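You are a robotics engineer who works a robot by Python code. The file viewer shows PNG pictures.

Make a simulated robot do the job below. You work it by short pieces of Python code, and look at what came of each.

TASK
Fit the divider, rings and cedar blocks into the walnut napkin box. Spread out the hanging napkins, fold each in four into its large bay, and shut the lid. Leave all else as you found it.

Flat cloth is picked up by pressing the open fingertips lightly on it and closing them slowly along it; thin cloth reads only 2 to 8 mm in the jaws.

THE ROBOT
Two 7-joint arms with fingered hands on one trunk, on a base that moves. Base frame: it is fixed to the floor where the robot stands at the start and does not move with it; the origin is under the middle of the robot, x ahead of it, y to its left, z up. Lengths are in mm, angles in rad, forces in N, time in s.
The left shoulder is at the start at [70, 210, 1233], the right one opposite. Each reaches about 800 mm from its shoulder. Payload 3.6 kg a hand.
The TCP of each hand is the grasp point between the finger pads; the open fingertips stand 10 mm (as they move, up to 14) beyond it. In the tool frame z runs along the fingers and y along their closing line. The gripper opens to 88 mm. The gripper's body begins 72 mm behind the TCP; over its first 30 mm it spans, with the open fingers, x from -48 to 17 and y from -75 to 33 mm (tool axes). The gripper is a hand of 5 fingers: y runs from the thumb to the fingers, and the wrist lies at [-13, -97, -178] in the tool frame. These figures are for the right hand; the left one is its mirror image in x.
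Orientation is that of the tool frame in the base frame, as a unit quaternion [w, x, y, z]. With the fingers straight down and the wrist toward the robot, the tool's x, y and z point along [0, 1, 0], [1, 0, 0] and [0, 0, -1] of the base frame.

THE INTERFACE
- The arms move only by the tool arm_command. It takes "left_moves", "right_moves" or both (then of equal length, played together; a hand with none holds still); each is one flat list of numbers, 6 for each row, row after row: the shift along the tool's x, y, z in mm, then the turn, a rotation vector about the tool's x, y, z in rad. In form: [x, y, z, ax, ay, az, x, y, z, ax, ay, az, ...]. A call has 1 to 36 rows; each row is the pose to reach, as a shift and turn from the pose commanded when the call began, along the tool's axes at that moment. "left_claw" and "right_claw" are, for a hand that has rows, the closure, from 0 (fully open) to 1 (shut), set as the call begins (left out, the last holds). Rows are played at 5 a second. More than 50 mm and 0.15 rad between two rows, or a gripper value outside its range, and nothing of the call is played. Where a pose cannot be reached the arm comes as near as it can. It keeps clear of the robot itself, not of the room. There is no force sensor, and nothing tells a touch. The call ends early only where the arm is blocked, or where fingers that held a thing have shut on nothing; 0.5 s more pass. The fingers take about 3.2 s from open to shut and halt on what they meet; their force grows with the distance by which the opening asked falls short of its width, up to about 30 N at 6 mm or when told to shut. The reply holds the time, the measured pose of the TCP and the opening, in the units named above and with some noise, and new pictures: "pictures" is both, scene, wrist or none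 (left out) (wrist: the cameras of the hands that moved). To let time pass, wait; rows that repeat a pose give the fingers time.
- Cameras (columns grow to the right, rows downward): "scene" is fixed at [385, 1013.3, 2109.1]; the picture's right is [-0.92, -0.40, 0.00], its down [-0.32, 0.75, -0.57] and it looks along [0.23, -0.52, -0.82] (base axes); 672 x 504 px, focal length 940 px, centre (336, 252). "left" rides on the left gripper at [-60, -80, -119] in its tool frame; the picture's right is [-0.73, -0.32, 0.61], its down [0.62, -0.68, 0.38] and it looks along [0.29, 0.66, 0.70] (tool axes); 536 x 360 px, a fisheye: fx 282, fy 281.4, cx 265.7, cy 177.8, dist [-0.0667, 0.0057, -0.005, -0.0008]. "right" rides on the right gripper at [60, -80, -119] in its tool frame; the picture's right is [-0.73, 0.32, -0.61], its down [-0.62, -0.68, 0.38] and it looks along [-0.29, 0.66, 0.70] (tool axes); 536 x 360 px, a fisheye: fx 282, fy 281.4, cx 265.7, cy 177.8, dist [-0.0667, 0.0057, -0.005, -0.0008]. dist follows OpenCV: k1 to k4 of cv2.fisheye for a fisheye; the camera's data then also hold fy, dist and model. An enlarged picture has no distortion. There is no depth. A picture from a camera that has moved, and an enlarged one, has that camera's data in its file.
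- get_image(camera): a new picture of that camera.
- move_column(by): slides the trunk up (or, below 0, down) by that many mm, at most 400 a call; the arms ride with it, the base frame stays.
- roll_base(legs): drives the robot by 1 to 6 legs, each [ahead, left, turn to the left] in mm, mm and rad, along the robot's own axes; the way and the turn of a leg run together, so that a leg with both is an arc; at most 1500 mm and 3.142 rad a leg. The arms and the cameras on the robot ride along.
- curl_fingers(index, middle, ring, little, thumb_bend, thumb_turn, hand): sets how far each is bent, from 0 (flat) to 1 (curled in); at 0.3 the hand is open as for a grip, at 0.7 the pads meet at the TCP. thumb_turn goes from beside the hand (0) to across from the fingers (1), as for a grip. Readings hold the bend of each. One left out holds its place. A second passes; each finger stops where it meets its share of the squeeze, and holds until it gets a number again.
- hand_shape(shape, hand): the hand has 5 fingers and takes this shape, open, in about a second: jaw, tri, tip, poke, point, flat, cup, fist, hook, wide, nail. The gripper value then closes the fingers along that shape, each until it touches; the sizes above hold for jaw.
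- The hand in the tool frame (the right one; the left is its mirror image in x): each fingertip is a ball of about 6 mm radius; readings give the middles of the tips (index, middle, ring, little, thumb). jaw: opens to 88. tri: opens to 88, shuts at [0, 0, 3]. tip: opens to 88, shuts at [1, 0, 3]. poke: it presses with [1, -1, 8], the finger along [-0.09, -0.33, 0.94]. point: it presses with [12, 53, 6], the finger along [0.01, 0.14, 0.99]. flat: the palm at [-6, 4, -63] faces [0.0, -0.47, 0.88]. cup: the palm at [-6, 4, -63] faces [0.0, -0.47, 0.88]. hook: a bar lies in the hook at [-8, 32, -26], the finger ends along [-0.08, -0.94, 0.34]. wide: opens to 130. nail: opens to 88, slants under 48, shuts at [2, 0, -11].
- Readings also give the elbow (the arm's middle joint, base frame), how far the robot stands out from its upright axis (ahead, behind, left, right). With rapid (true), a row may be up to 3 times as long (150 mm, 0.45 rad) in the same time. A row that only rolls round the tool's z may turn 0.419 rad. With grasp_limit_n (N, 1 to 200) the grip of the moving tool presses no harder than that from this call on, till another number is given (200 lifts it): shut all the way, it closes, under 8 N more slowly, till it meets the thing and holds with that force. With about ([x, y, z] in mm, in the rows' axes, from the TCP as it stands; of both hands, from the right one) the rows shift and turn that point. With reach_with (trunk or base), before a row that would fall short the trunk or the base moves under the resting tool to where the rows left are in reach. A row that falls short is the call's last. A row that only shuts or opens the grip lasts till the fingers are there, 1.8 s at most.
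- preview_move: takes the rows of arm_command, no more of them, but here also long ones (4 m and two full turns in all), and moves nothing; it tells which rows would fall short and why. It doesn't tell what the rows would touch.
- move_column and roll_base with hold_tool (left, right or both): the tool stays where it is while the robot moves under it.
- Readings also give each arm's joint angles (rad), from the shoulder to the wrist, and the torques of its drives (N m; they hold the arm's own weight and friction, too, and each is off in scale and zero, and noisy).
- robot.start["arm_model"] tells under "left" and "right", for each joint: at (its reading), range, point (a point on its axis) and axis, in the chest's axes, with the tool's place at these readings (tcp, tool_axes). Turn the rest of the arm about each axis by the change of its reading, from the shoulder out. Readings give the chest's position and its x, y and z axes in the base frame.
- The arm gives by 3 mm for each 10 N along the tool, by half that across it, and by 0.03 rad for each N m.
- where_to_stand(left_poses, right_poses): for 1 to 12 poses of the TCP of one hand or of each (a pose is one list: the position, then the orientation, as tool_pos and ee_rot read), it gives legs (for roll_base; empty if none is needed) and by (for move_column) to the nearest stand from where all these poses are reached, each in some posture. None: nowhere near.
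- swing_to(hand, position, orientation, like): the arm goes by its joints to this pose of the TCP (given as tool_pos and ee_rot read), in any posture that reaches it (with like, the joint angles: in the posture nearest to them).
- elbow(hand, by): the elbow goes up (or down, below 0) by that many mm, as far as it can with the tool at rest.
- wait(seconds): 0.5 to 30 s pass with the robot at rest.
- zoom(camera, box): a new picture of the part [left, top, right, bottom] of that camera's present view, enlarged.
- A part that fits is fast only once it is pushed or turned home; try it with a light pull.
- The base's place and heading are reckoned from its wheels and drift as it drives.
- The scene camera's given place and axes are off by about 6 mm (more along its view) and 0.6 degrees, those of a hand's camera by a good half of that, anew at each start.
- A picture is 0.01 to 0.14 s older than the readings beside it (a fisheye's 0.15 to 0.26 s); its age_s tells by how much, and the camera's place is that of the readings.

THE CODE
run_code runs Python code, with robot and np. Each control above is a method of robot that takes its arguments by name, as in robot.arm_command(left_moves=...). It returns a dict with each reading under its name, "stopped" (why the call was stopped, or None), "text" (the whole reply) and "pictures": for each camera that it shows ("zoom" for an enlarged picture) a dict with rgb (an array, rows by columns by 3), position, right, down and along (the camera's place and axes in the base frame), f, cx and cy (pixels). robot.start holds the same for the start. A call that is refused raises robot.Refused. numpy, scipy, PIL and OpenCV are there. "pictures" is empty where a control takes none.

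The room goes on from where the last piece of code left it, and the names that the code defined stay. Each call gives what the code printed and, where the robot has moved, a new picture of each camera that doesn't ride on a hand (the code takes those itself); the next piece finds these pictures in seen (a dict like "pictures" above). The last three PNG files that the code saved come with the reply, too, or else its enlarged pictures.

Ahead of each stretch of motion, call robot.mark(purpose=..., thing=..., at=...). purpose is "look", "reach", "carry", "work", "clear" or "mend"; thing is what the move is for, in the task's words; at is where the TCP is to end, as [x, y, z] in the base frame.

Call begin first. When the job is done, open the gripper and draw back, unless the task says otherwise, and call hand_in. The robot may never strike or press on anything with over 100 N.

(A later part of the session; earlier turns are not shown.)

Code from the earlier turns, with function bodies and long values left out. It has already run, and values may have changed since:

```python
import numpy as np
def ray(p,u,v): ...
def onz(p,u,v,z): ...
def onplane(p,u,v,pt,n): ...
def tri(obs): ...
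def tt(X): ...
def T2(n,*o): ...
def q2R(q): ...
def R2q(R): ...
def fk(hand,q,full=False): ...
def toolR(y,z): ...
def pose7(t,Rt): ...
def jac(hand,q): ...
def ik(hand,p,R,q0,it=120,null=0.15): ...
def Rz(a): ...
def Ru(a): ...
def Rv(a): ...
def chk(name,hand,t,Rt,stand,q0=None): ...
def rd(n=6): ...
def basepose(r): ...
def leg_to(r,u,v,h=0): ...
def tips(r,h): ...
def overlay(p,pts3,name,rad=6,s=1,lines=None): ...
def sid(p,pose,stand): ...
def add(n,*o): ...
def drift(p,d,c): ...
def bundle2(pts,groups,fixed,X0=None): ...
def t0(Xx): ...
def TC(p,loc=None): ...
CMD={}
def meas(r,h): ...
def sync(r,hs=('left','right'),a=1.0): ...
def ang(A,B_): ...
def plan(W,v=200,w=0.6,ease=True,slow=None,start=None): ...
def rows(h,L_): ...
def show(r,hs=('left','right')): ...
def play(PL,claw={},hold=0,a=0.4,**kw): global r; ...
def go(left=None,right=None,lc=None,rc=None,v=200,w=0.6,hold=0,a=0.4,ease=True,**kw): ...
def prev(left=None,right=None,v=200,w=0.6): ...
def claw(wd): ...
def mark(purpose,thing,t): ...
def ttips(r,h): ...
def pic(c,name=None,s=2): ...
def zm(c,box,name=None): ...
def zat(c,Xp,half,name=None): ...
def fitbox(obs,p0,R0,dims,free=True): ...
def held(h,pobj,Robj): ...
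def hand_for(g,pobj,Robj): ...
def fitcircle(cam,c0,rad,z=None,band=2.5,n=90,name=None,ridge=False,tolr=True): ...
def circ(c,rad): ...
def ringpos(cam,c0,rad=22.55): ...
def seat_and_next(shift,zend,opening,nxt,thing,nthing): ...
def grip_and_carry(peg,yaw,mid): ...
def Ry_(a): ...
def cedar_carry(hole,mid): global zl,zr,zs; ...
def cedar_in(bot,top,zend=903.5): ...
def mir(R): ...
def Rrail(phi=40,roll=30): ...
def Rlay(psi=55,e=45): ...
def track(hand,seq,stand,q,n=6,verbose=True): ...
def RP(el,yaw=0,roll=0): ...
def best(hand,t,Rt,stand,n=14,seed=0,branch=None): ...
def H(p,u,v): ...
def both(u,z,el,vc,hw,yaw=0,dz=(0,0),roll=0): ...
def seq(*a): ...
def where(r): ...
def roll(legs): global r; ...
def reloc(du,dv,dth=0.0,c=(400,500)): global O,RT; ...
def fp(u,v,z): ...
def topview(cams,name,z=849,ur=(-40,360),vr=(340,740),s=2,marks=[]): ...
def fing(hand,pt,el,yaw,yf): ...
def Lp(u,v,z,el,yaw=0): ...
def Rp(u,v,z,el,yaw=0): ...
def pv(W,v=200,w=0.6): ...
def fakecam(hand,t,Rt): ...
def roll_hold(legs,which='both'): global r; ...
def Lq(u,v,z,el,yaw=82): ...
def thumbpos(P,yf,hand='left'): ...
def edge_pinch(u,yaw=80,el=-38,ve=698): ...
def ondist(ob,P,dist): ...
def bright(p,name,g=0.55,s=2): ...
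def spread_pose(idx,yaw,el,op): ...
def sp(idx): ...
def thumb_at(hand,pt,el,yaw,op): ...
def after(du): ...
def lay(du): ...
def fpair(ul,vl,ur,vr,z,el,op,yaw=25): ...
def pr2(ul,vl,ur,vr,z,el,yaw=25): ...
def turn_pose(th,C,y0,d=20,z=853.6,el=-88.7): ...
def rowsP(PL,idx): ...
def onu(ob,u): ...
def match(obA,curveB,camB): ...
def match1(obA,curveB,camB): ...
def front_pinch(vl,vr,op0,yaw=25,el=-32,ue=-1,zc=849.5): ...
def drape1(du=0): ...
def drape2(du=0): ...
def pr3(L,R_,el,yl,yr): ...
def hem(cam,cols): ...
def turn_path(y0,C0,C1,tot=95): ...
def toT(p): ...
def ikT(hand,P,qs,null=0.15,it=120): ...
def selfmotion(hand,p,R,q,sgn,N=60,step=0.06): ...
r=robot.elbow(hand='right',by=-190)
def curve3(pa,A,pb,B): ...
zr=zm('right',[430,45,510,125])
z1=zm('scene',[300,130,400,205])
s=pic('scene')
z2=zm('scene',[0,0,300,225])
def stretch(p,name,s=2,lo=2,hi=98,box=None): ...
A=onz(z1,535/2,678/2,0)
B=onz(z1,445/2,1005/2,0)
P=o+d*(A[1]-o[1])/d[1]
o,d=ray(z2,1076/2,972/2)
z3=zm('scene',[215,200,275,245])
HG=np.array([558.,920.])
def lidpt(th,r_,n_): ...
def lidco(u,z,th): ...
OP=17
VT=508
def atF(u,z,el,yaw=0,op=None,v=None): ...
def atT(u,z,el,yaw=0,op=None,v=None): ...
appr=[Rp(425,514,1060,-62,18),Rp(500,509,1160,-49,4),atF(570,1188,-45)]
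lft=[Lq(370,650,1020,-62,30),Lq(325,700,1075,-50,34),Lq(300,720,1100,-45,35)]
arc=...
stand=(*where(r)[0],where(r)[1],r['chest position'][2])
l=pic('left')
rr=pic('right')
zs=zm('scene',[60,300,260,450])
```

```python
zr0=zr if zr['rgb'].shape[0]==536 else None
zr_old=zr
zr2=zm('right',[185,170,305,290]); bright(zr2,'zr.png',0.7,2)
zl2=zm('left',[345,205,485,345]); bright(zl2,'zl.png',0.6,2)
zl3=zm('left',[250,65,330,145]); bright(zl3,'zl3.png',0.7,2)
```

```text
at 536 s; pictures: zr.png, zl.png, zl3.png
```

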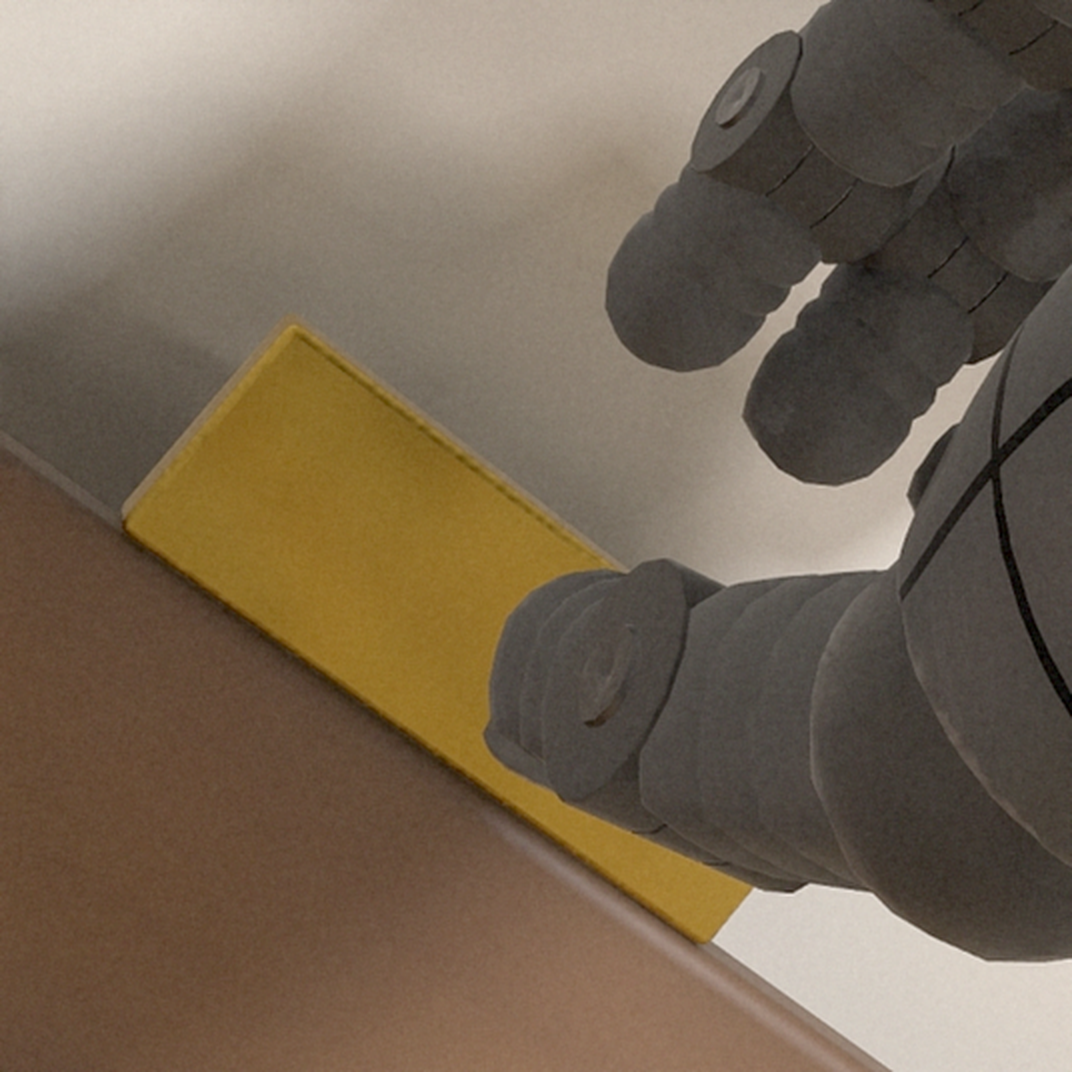

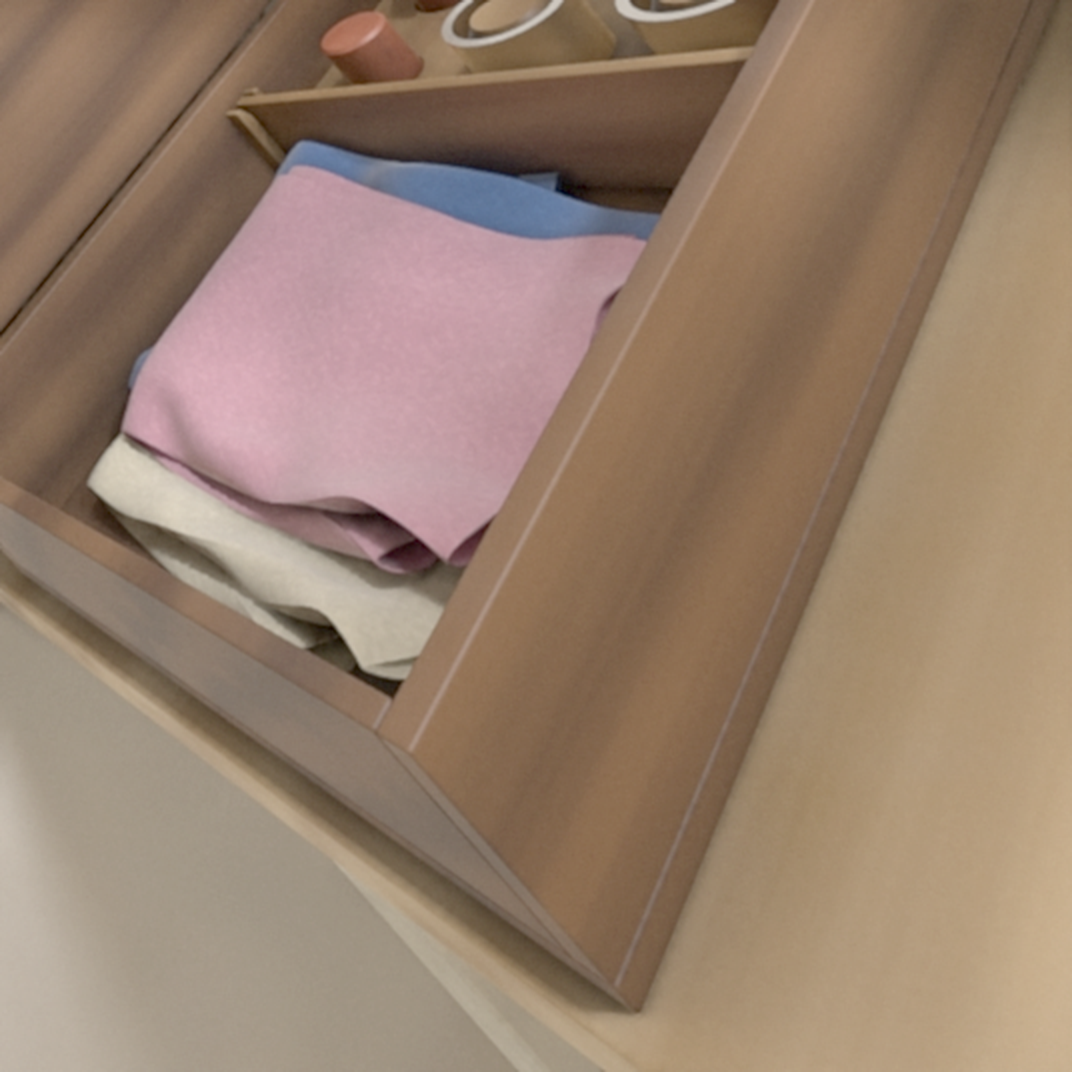

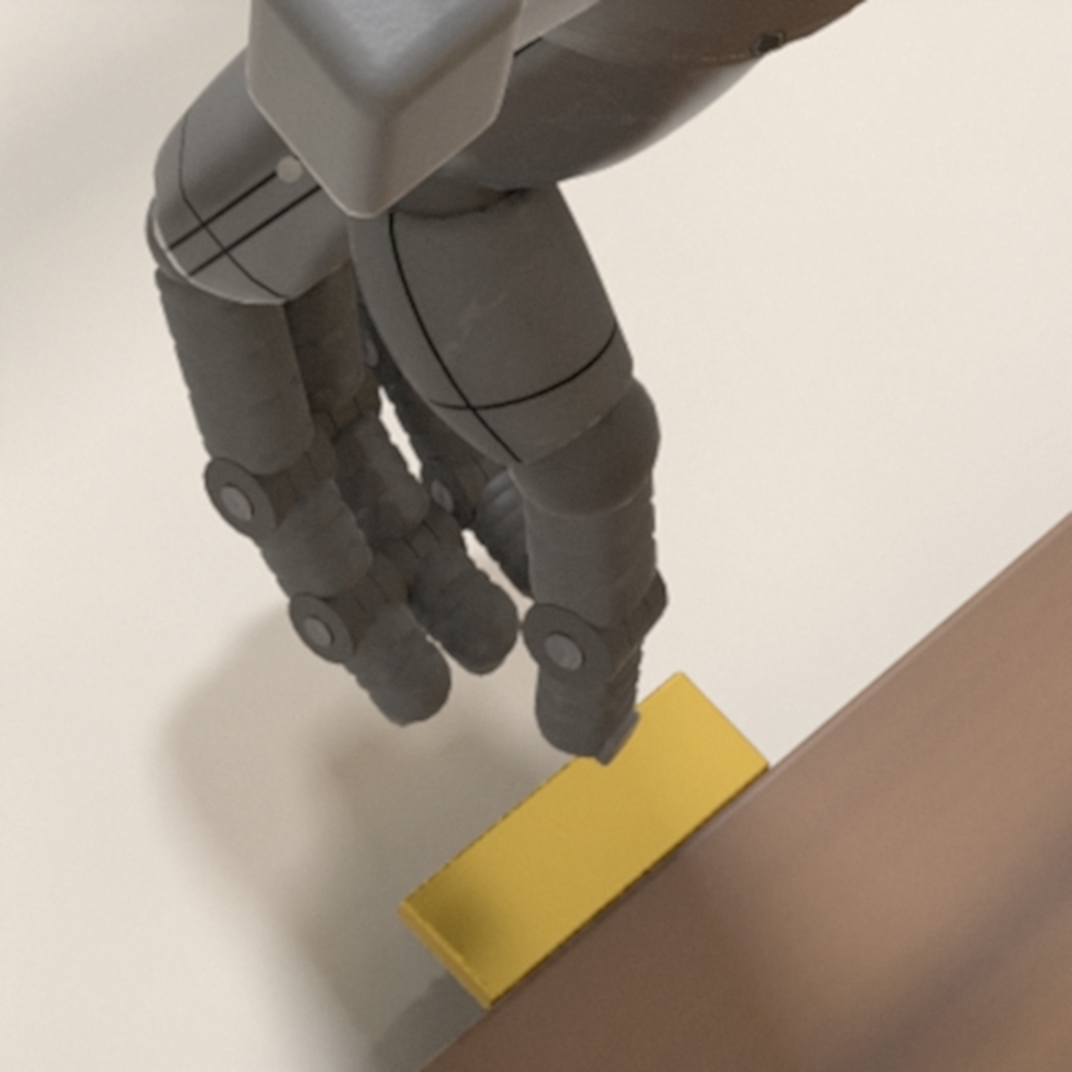

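```python
print('topL',tri([(zr,298/2,510/2),(zr2,294/2,325/2)]),tri([(zr,298/2,510/2),(zr2,294/2,325/2),(zl3,408/2,907/2)]))
print('botL',tri([(zr,197/2,586/2),(zr2,127/2,526/2)]),tri([(zr,197/2,586/2),(zr2,127/2,526/2),(zl3,493/2,1000/2)]))
print('botR',tri([(zr,413/2,815/2),(zr2,706/2,941/2)]),tri([(zr,413/2,815/2),(zr2,706/2,941/2),(zl3,768/2,767/2)]))
print('topR',tri([(zr,527/2,742/2),(zl3,681/2,673/2)]))
T0=tri([(zr,298/2,510/2),(zr2,294/2,325/2)])[0]
print('back edge',onplane(zl3,398/2,909/2,T0,[0,1,0]),onplane(zl3,409/2,907/2,T0,[0,1,0]),onplane(zr2,289/2,317/2,T0,[0,1,0]))
print('lid corners',tri([(rr,64/2,165/2),(l,0,0)]) if 0 else '',onplane(rr,64/2,165/2,[0,691,0],[0,1,0]),tri([(rr,748/2,688/2),(l,716/2,166/2)]))
print('index DIP',tri([(zr2,738/2,97/2),(zl3,318/2,630/2)]),'PIP',tri([(rr,584/2,313/2),(zl3,237/2,502/2)]),'thumb IP',tri([(zr2,603/2,672/2),(zl3,564/2,650/2)]))
print('index tip',tri([(zr2,683/2,293/2),(zl3,408/2,682/2)]),'mid tip',tri([(zr2,830/2,402/2),(zl3,477/2,630/2)]))
print('thumb nail end',tri([(zr2,485/2,735/2),(zl3,604/2,764/2)]))
```

```text
topL (array([ 577.9,  531.2, 1166.3]), [0.0, 0.0]) (array([ 581. ,  531.6, 1165.4]), [1.9, 1.2, 2.6])
botL (array([ 575.4,  531. , 1147.8]), [0.0, 0.0]) (array([ 579.1,  531.6, 1146.9]), [2.0, 1.4, 2.6])
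botR (array([ 575.5,  473.1, 1147.9]), [0.1, 0.1]) (array([ 577.9,  473.3, 1146.9]), [1.6, 1.5, 2.8])
topR (array([ 579.6,  474. , 1165.5]), [1.9, 1.9])
back edge [ 588.2  531.2 1164.6] [ 585.2  531.2 1163.6] [ 580.7  531.2 1165.8]
lid corners  [ 580.8  691.  1144.3] (array([ 578.1,  315.1, 1144.6]), [2.5, 2.5])
index DIP (array([ 574.5,  518.7, 1200.8]), [0.4, 0.4]) PIP (array([ 566.2,  520. , 1220.6]), [0.1, 0.1]) thumb IP (array([ 534.6,  514.8, 1172.3]), [0.9, 0.9])
index tip (array([ 576.8,  511.4, 1187.2]), [0.9, 0.9]) mid tip (array([ 580.8,  494.8, 1187.4]), [1.0, 1.0])
thumb nail end (array([ 553.8,  509.6, 1158.8]), [1.1, 1.1])
at 536 s; pictures: none, as the robot has not moved
```

```python
HG=np.array([556.,920.]); OP=19
mark('reach','lid',atF(589.5,1160,-50)[0])
go(right=[atF(585,1184,-49),atF(589.5,1174,-50),atF(589.5,1160,-50)],rc=claw(20.5),v=35,a=0)
print(ttips(r,'right').round(1),r['right_fingertips'])
zr3=zm('right',[185,170,305,290]); bright(zr3,'zr.png',0.6,2)
zl3=zm('left',[250,75,330,155]); bright(zl3,'zl3.png',0.7,2)
```

```text
t 537.9 stopped: None chest z 1234.2
  right [ 575.4  508.8 1152.3] off [-0.3  0.8 -0. ] [ 0.2 -0.2 -0.2] w 19.6 q [1.38, 0.11, -1.13, 0.86, 0.1, -0.78, 1.07]
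[[ 589.6  513.5 1160.7]
 [ 589.8  499.8 1160.3]
 [ 587.6  485.5 1163. ]
 [ 583.6  472.3 1171.9]
 [ 564.2  509.1 1138.8]] [[4.8, 16.3, 2.8], [-8.9, 16.2, 3.2], [-23.2, 16.4, -0.3], [-36.4, 19.1, -9.7], [0.2, -17.2, 3.1]]
at 538 s; pictures: scene, zr.png, zl3.png
```

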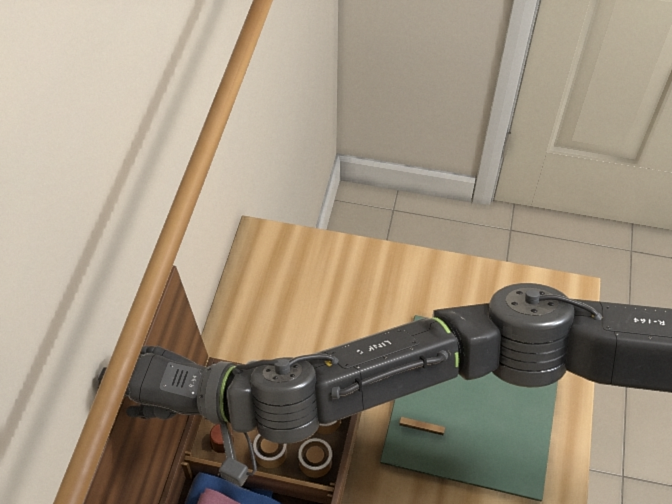

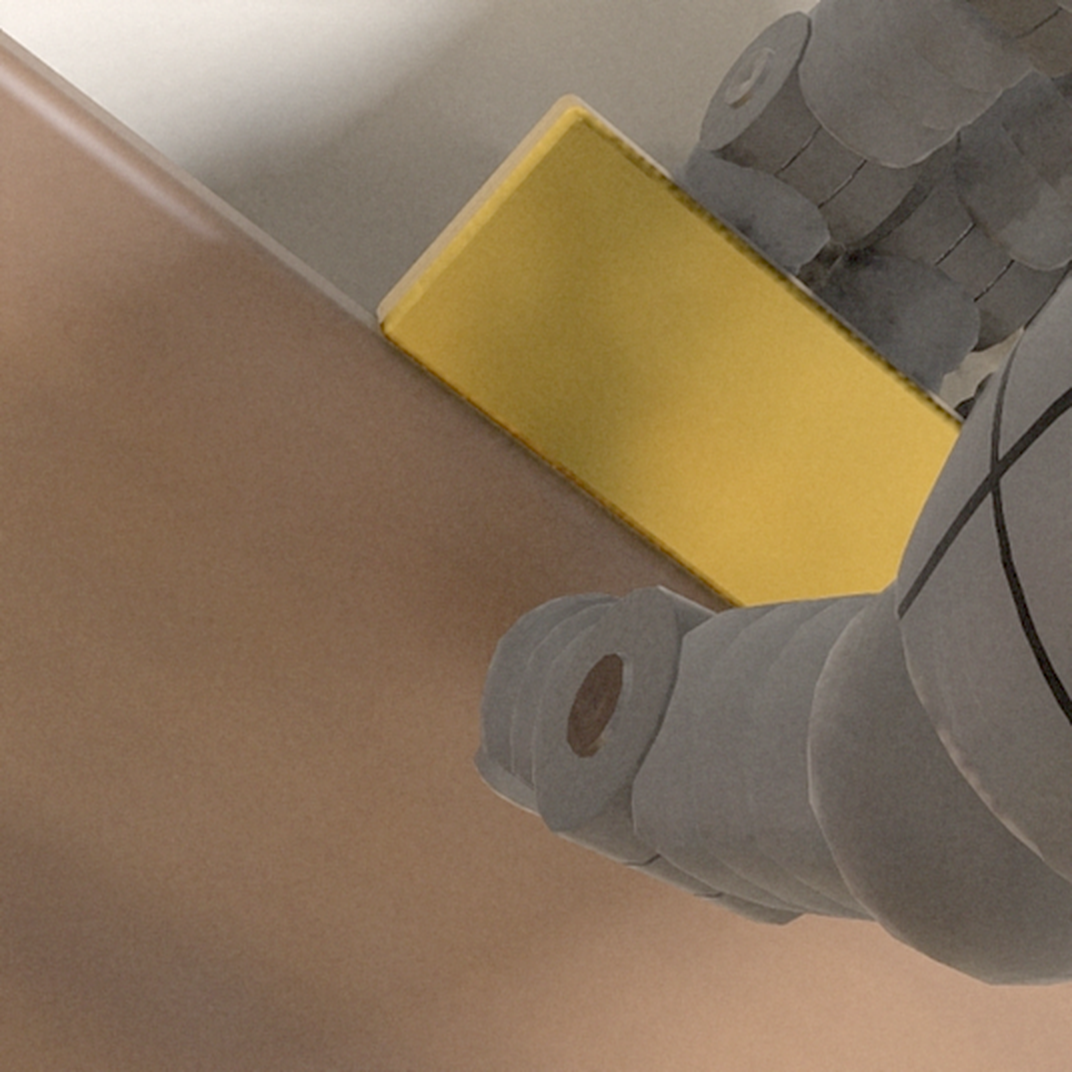

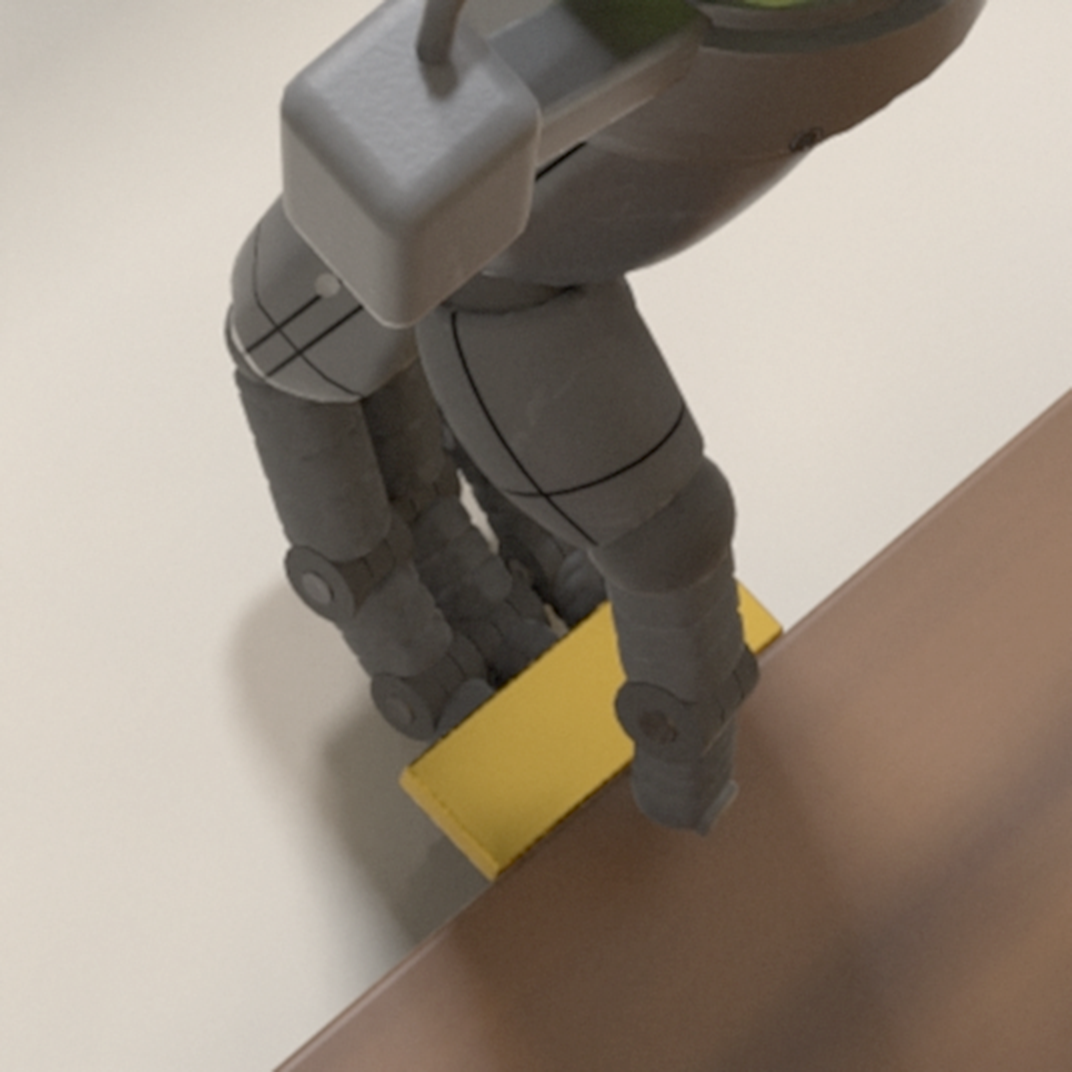

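```python
OP=20.3
A1=[atF(*lidpt(90,241.5,9),-52),atF(*lidpt(83,242,9.5),-54),atT(*lidpt(72,235,-16),-56),atT(*lidpt(58,239,-10),-51)]
for P in A1: print(P[0].round(1),[np.round(lidco(*(P[0]+P[1]@np.array(t))[[0,2]],th),1) for th in [0] for t in ()])
mark('work','lid',A1[-1][0])
go(right=A1,v=[50,70,85,85],a=0)
print(ttips(r,'right').round(1),r['right_fingertips'],tt(r['right_elbow']))
l=pic('left'); rr=pic('right'); bright(l,'l.png',0.7); bright(rr,'r.png',0.7)
```

```text
[ 550.4  508.  1153.9] []
[ 521.1  508.  1154.3] []
[ 481.   508.  1150.2] []
[ 432.6  508.  1130.1] []
t 540.9 stopped: None chest z 1233.8
  right [ 431.9  508.5 1129.9] off [-0.7  0.5 -0.2] [ 0.2  0.2 -0.2] w 20.5 q [1.21, 0.42, -1.19, 1.72, 0.04, -1.29, 1.22]
[[ 446.4  513.2 1137.9]
 [ 446.5  499.5 1137.5]
 [ 444.4  485.2 1140.3]
 [ 440.6  472.  1149.3]
 [ 420.5  508.8 1116.7]] [[4.8, 16.3, 2.8], [-8.9, 16.2, 3.2], [-23.2, 16.4, -0.3], [-36.4, 19.1, -9.7], [0.2, -17.2, 3.1]] [ 112.5  241.7 1141. ]
at 541 s; pictures: scene, l.png, r.png
```

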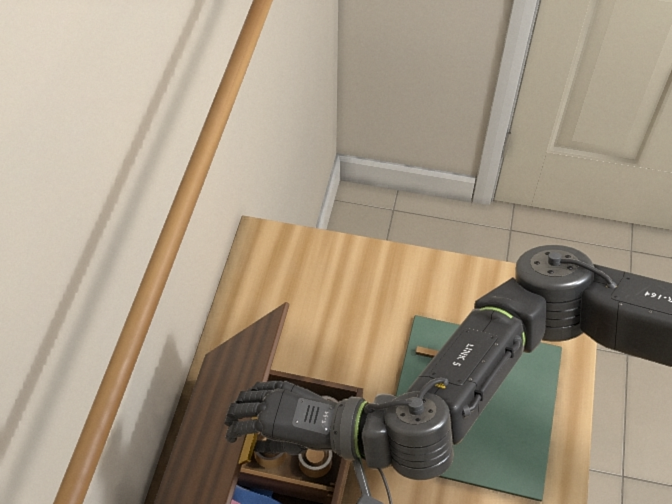

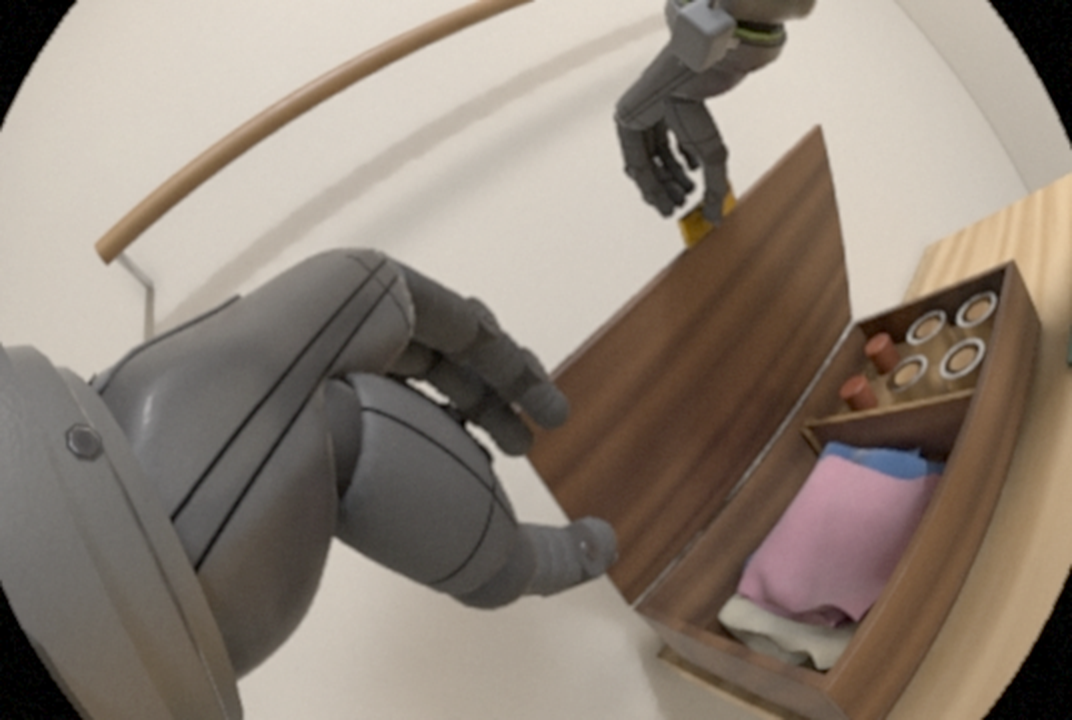

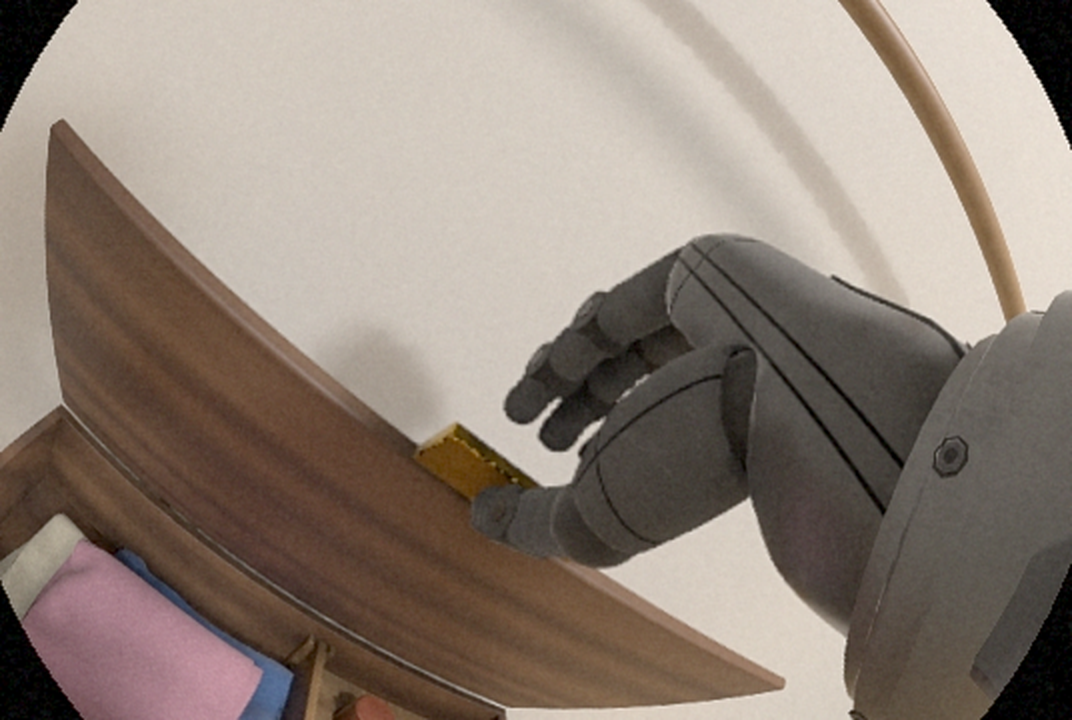

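```python
zr4=zm('right',[185,180,305,300]); bright(zr4,'zr.png',0.55,2)
for name,px in (('tab end',(457,427)),('tab root',(416,455))):
    X=onplane(rr,px[0]/2,px[1]/2,[0,531.2,0],[0,1,0]); print(name,X.round(1),np.linalg.norm(X[[0,2]]-HG).round(1))
th_=ttips(r,'right')[4]; print('thumb r',np.linalg.norm(th_[[0,2]]-HG))
A2=[atT(*lidpt(45,240,-9),-44,4),atT(*lidpt(32,240,-9),-39,8),atT(*lidpt(20,240,-9),-35,10),atT(*lidpt(10,240,-9),-32,10),atT(*lidpt(2.5,240,-9),-30,10),atT(*lidpt(0,240,-12),-30,10)]
print(pv(dict(right=A2)))
for P in A2:
    print(P[0].round(1),'tips',[(P[0]+P[1]@np.array(t)).round().tolist() for t in r['right_fingertips']])
```

```text
tab end [ 422.8  531.2 1127.8] 246.8
tab root [ 433.1  531.2 1110.4] 226.6
thumb r 238.88395094208138
(9, ['every row is in reach'])
[ 390.   508.  1097.4] tips [[403.0, 514.0, 1107.0], [404.0, 500.0, 1107.0], [403.0, 486.0, 1109.0], [399.0, 472.0, 1118.0], [380.0, 508.0, 1083.0]]
[ 356.5  508.  1054.4] tips [[368.0, 514.0, 1065.0], [370.0, 501.0, 1065.0], [370.0, 486.0, 1067.0], [366.0, 473.0, 1075.0], [348.0, 507.0, 1039.0]]
[ 335.1  508.  1009.1] tips [[346.0, 515.0, 1021.0], [348.0, 501.0, 1021.0], [348.0, 487.0, 1023.0], [344.0, 473.0, 1030.0], [328.0, 507.0, 993.0]]
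[324.9 508.  968.7] tips [[335.0, 515.0, 981.0], [338.0, 501.0, 981.0], [337.0, 487.0, 983.0], [333.0, 472.0, 990.0], [319.0, 507.0, 952.0]]
[322.1 508.  937.6] tips [[332.0, 515.0, 950.0], [334.0, 501.0, 950.0], [334.0, 487.0, 952.0], [330.0, 472.0, 959.0], [316.0, 507.0, 921.0]]
[322.3 508.  924.1] tips [[332.0, 515.0, 937.0], [335.0, 501.0, 937.0], [334.0, 487.0, 938.0], [330.0, 472.0, 945.0], [316.0, 507.0, 908.0]]
at 541 s; pictures: scene, zr.png
```

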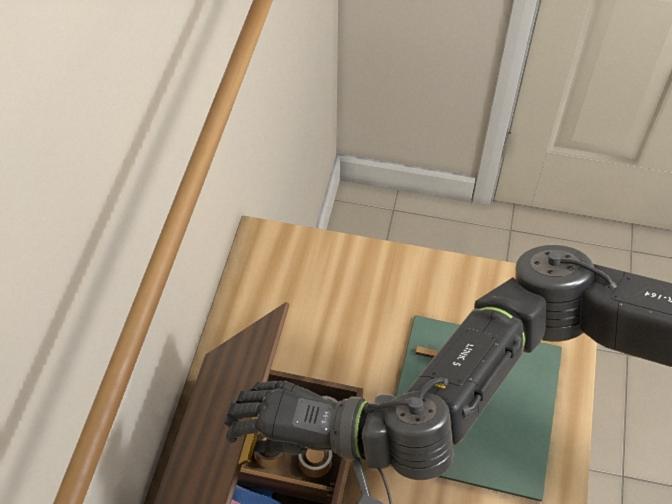

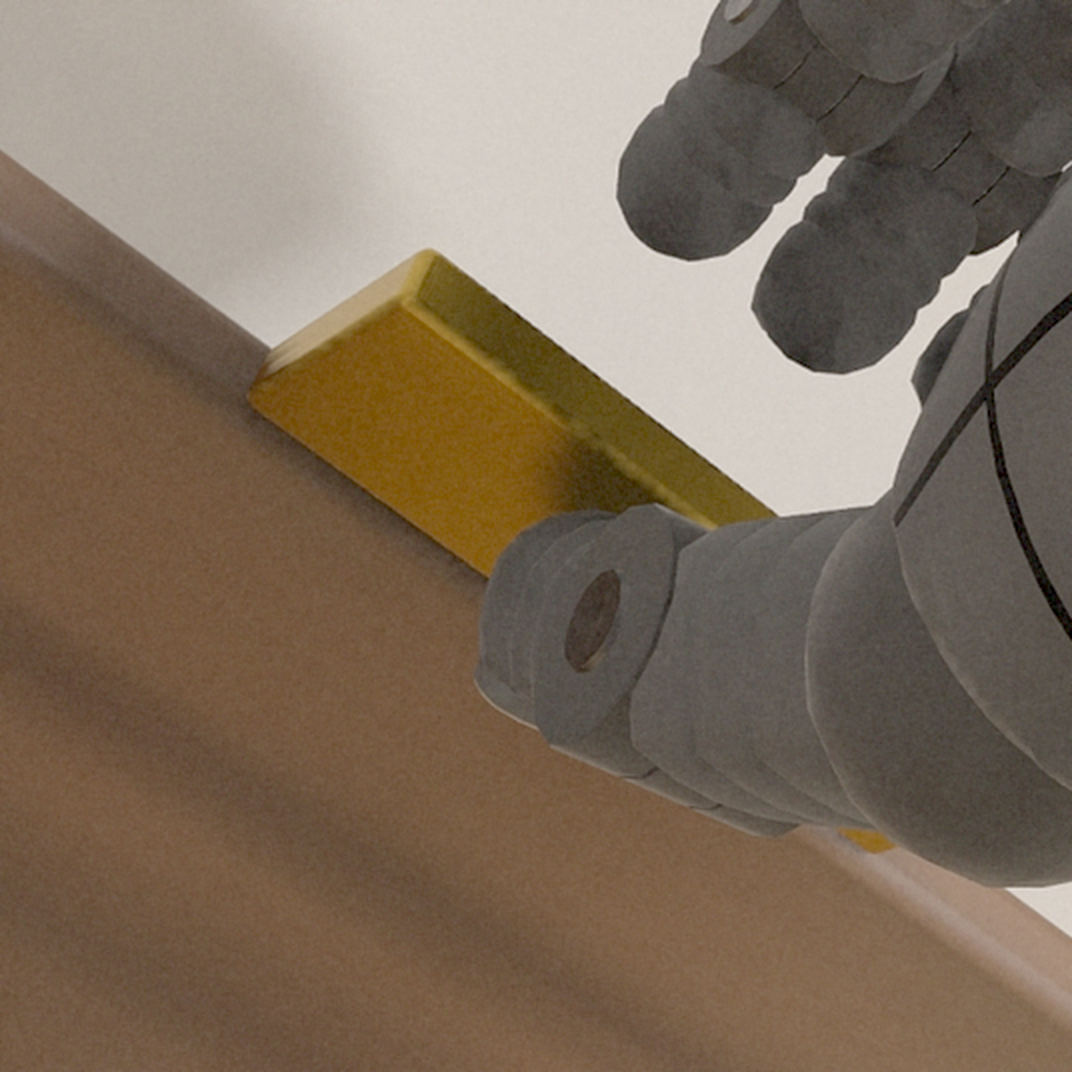

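```python
A2=[atT(*lidpt(45,238.5,-9),-44,4),atT(*lidpt(32,238.5,-9),-39,8),atT(*lidpt(20,238.5,-9),-35,10),atT(*lidpt(10,238.5,-9),-32,10),atT(*lidpt(3,238.5,-9),-31,10),atT(*lidpt(0,238.5,-12),-31,10)]
mark('work','lid',A2[-1][0])
go(right=A2,v=[90,95,90,75,45,20],a=0)
print(ttips(r,'right').round(1),r['right_fingertips'],tt(r['right_elbow']))
l=pic('left'); rr=pic('right'); bright(l,'l.png',0.7); bright(rr,'r.png',0.6)
zr4=zm('right',[165,170,305,310]); bright(zr4,'zr.png',0.5,2)
```

```text
t 545.5 stopped: None chest z 1234.4
  right [323.9 508.7 924.3] off [-0.2  0.7  0.3] [0.1 0.2 0. ] w 21.1 q [0.67, 0.56, -1.45, 1.73, -1.06, -1.09, 1.89]
[[333.7 515.3 936.8]
 [336.4 501.8 936.5]
 [336.  487.2 938.4]
 [331.8 473.1 945.5]
 [317.1 507.3 908.7]] [[4.8, 16.3, 2.8], [-8.9, 16.2, 3.2], [-23.2, 16.4, -0.3], [-36.4, 19.1, -9.7], [-0.2, -16.9, 2.2]] [  10.6  205.2 1021. ]
at 545 s; pictures: scene, l.png, r.png, zr.png
```

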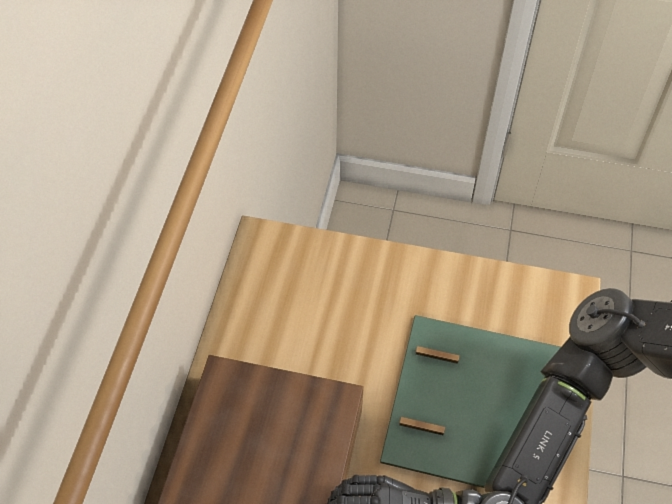

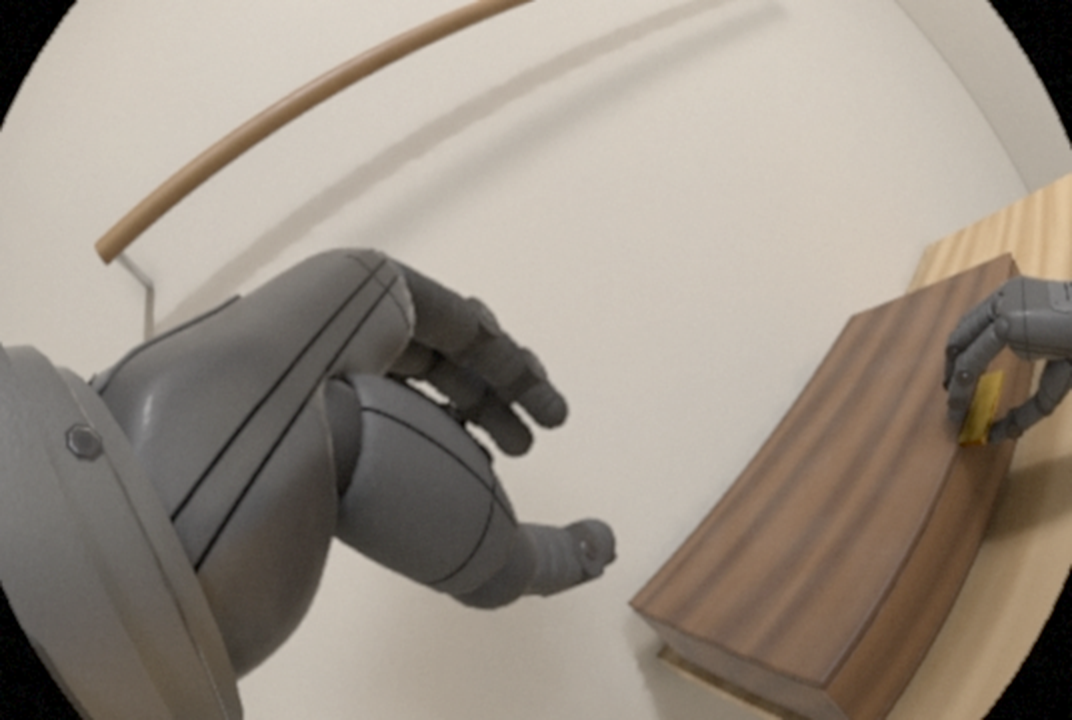

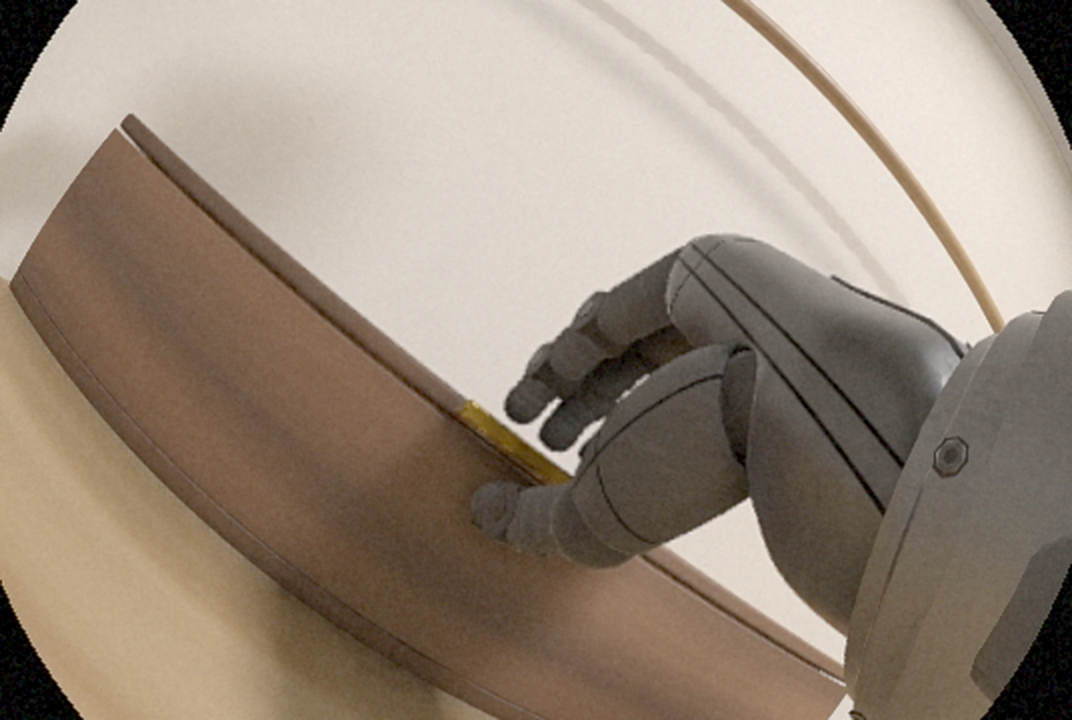

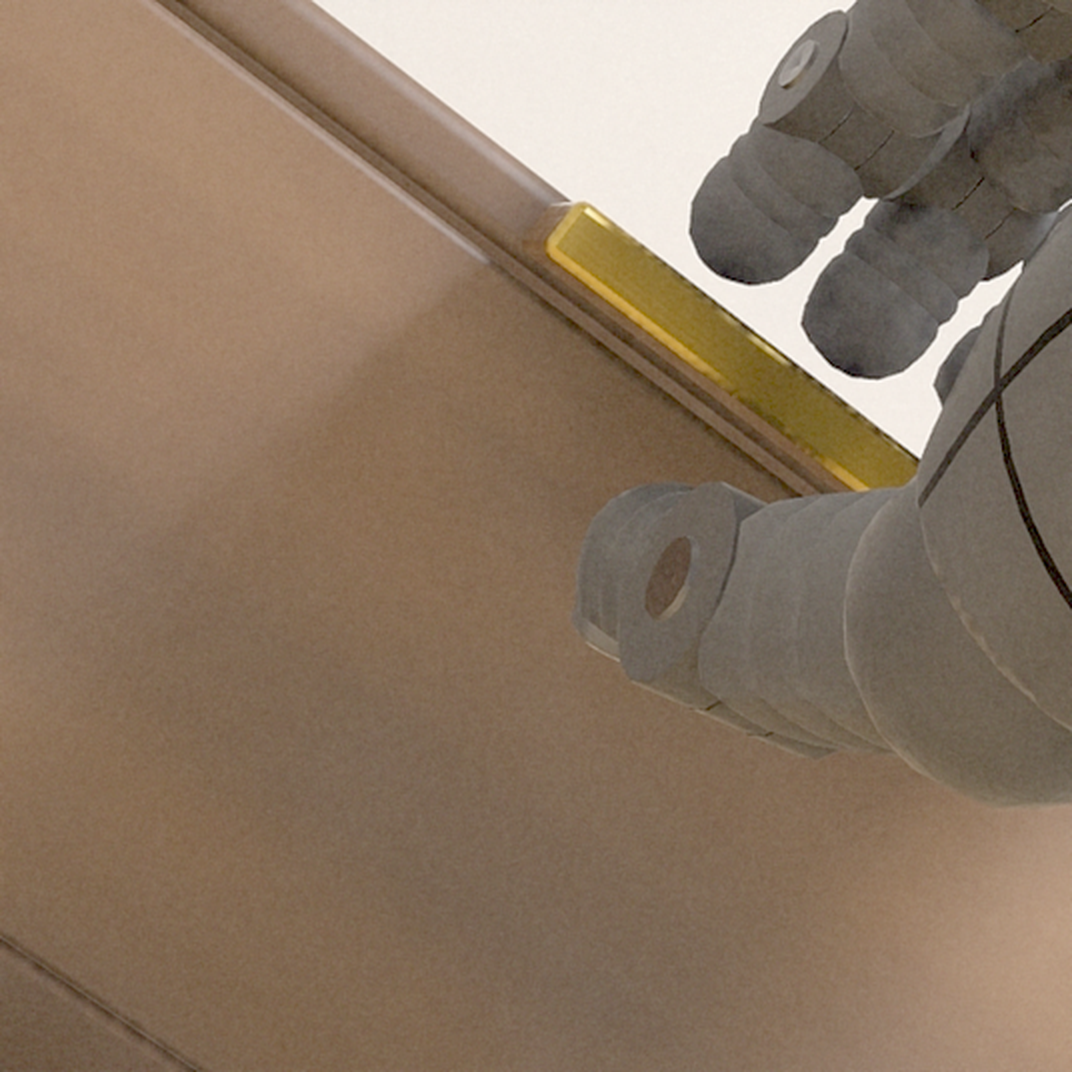

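```python
za=zm('right',[40,40,100,100]); bright(za,'za.png',0.7,2)
zb=zm('left',[305,250,425,360]); bright(zb,'zb.png',0.55,2)
zc_=zm('right',[375,300,435,360]); bright(zc_,'zc.png',0.7,2)
print(za['position'])
```

```text
[172.1 543.4 915.4]
at 545 s; pictures: za.png, zb.png, zc.png
```

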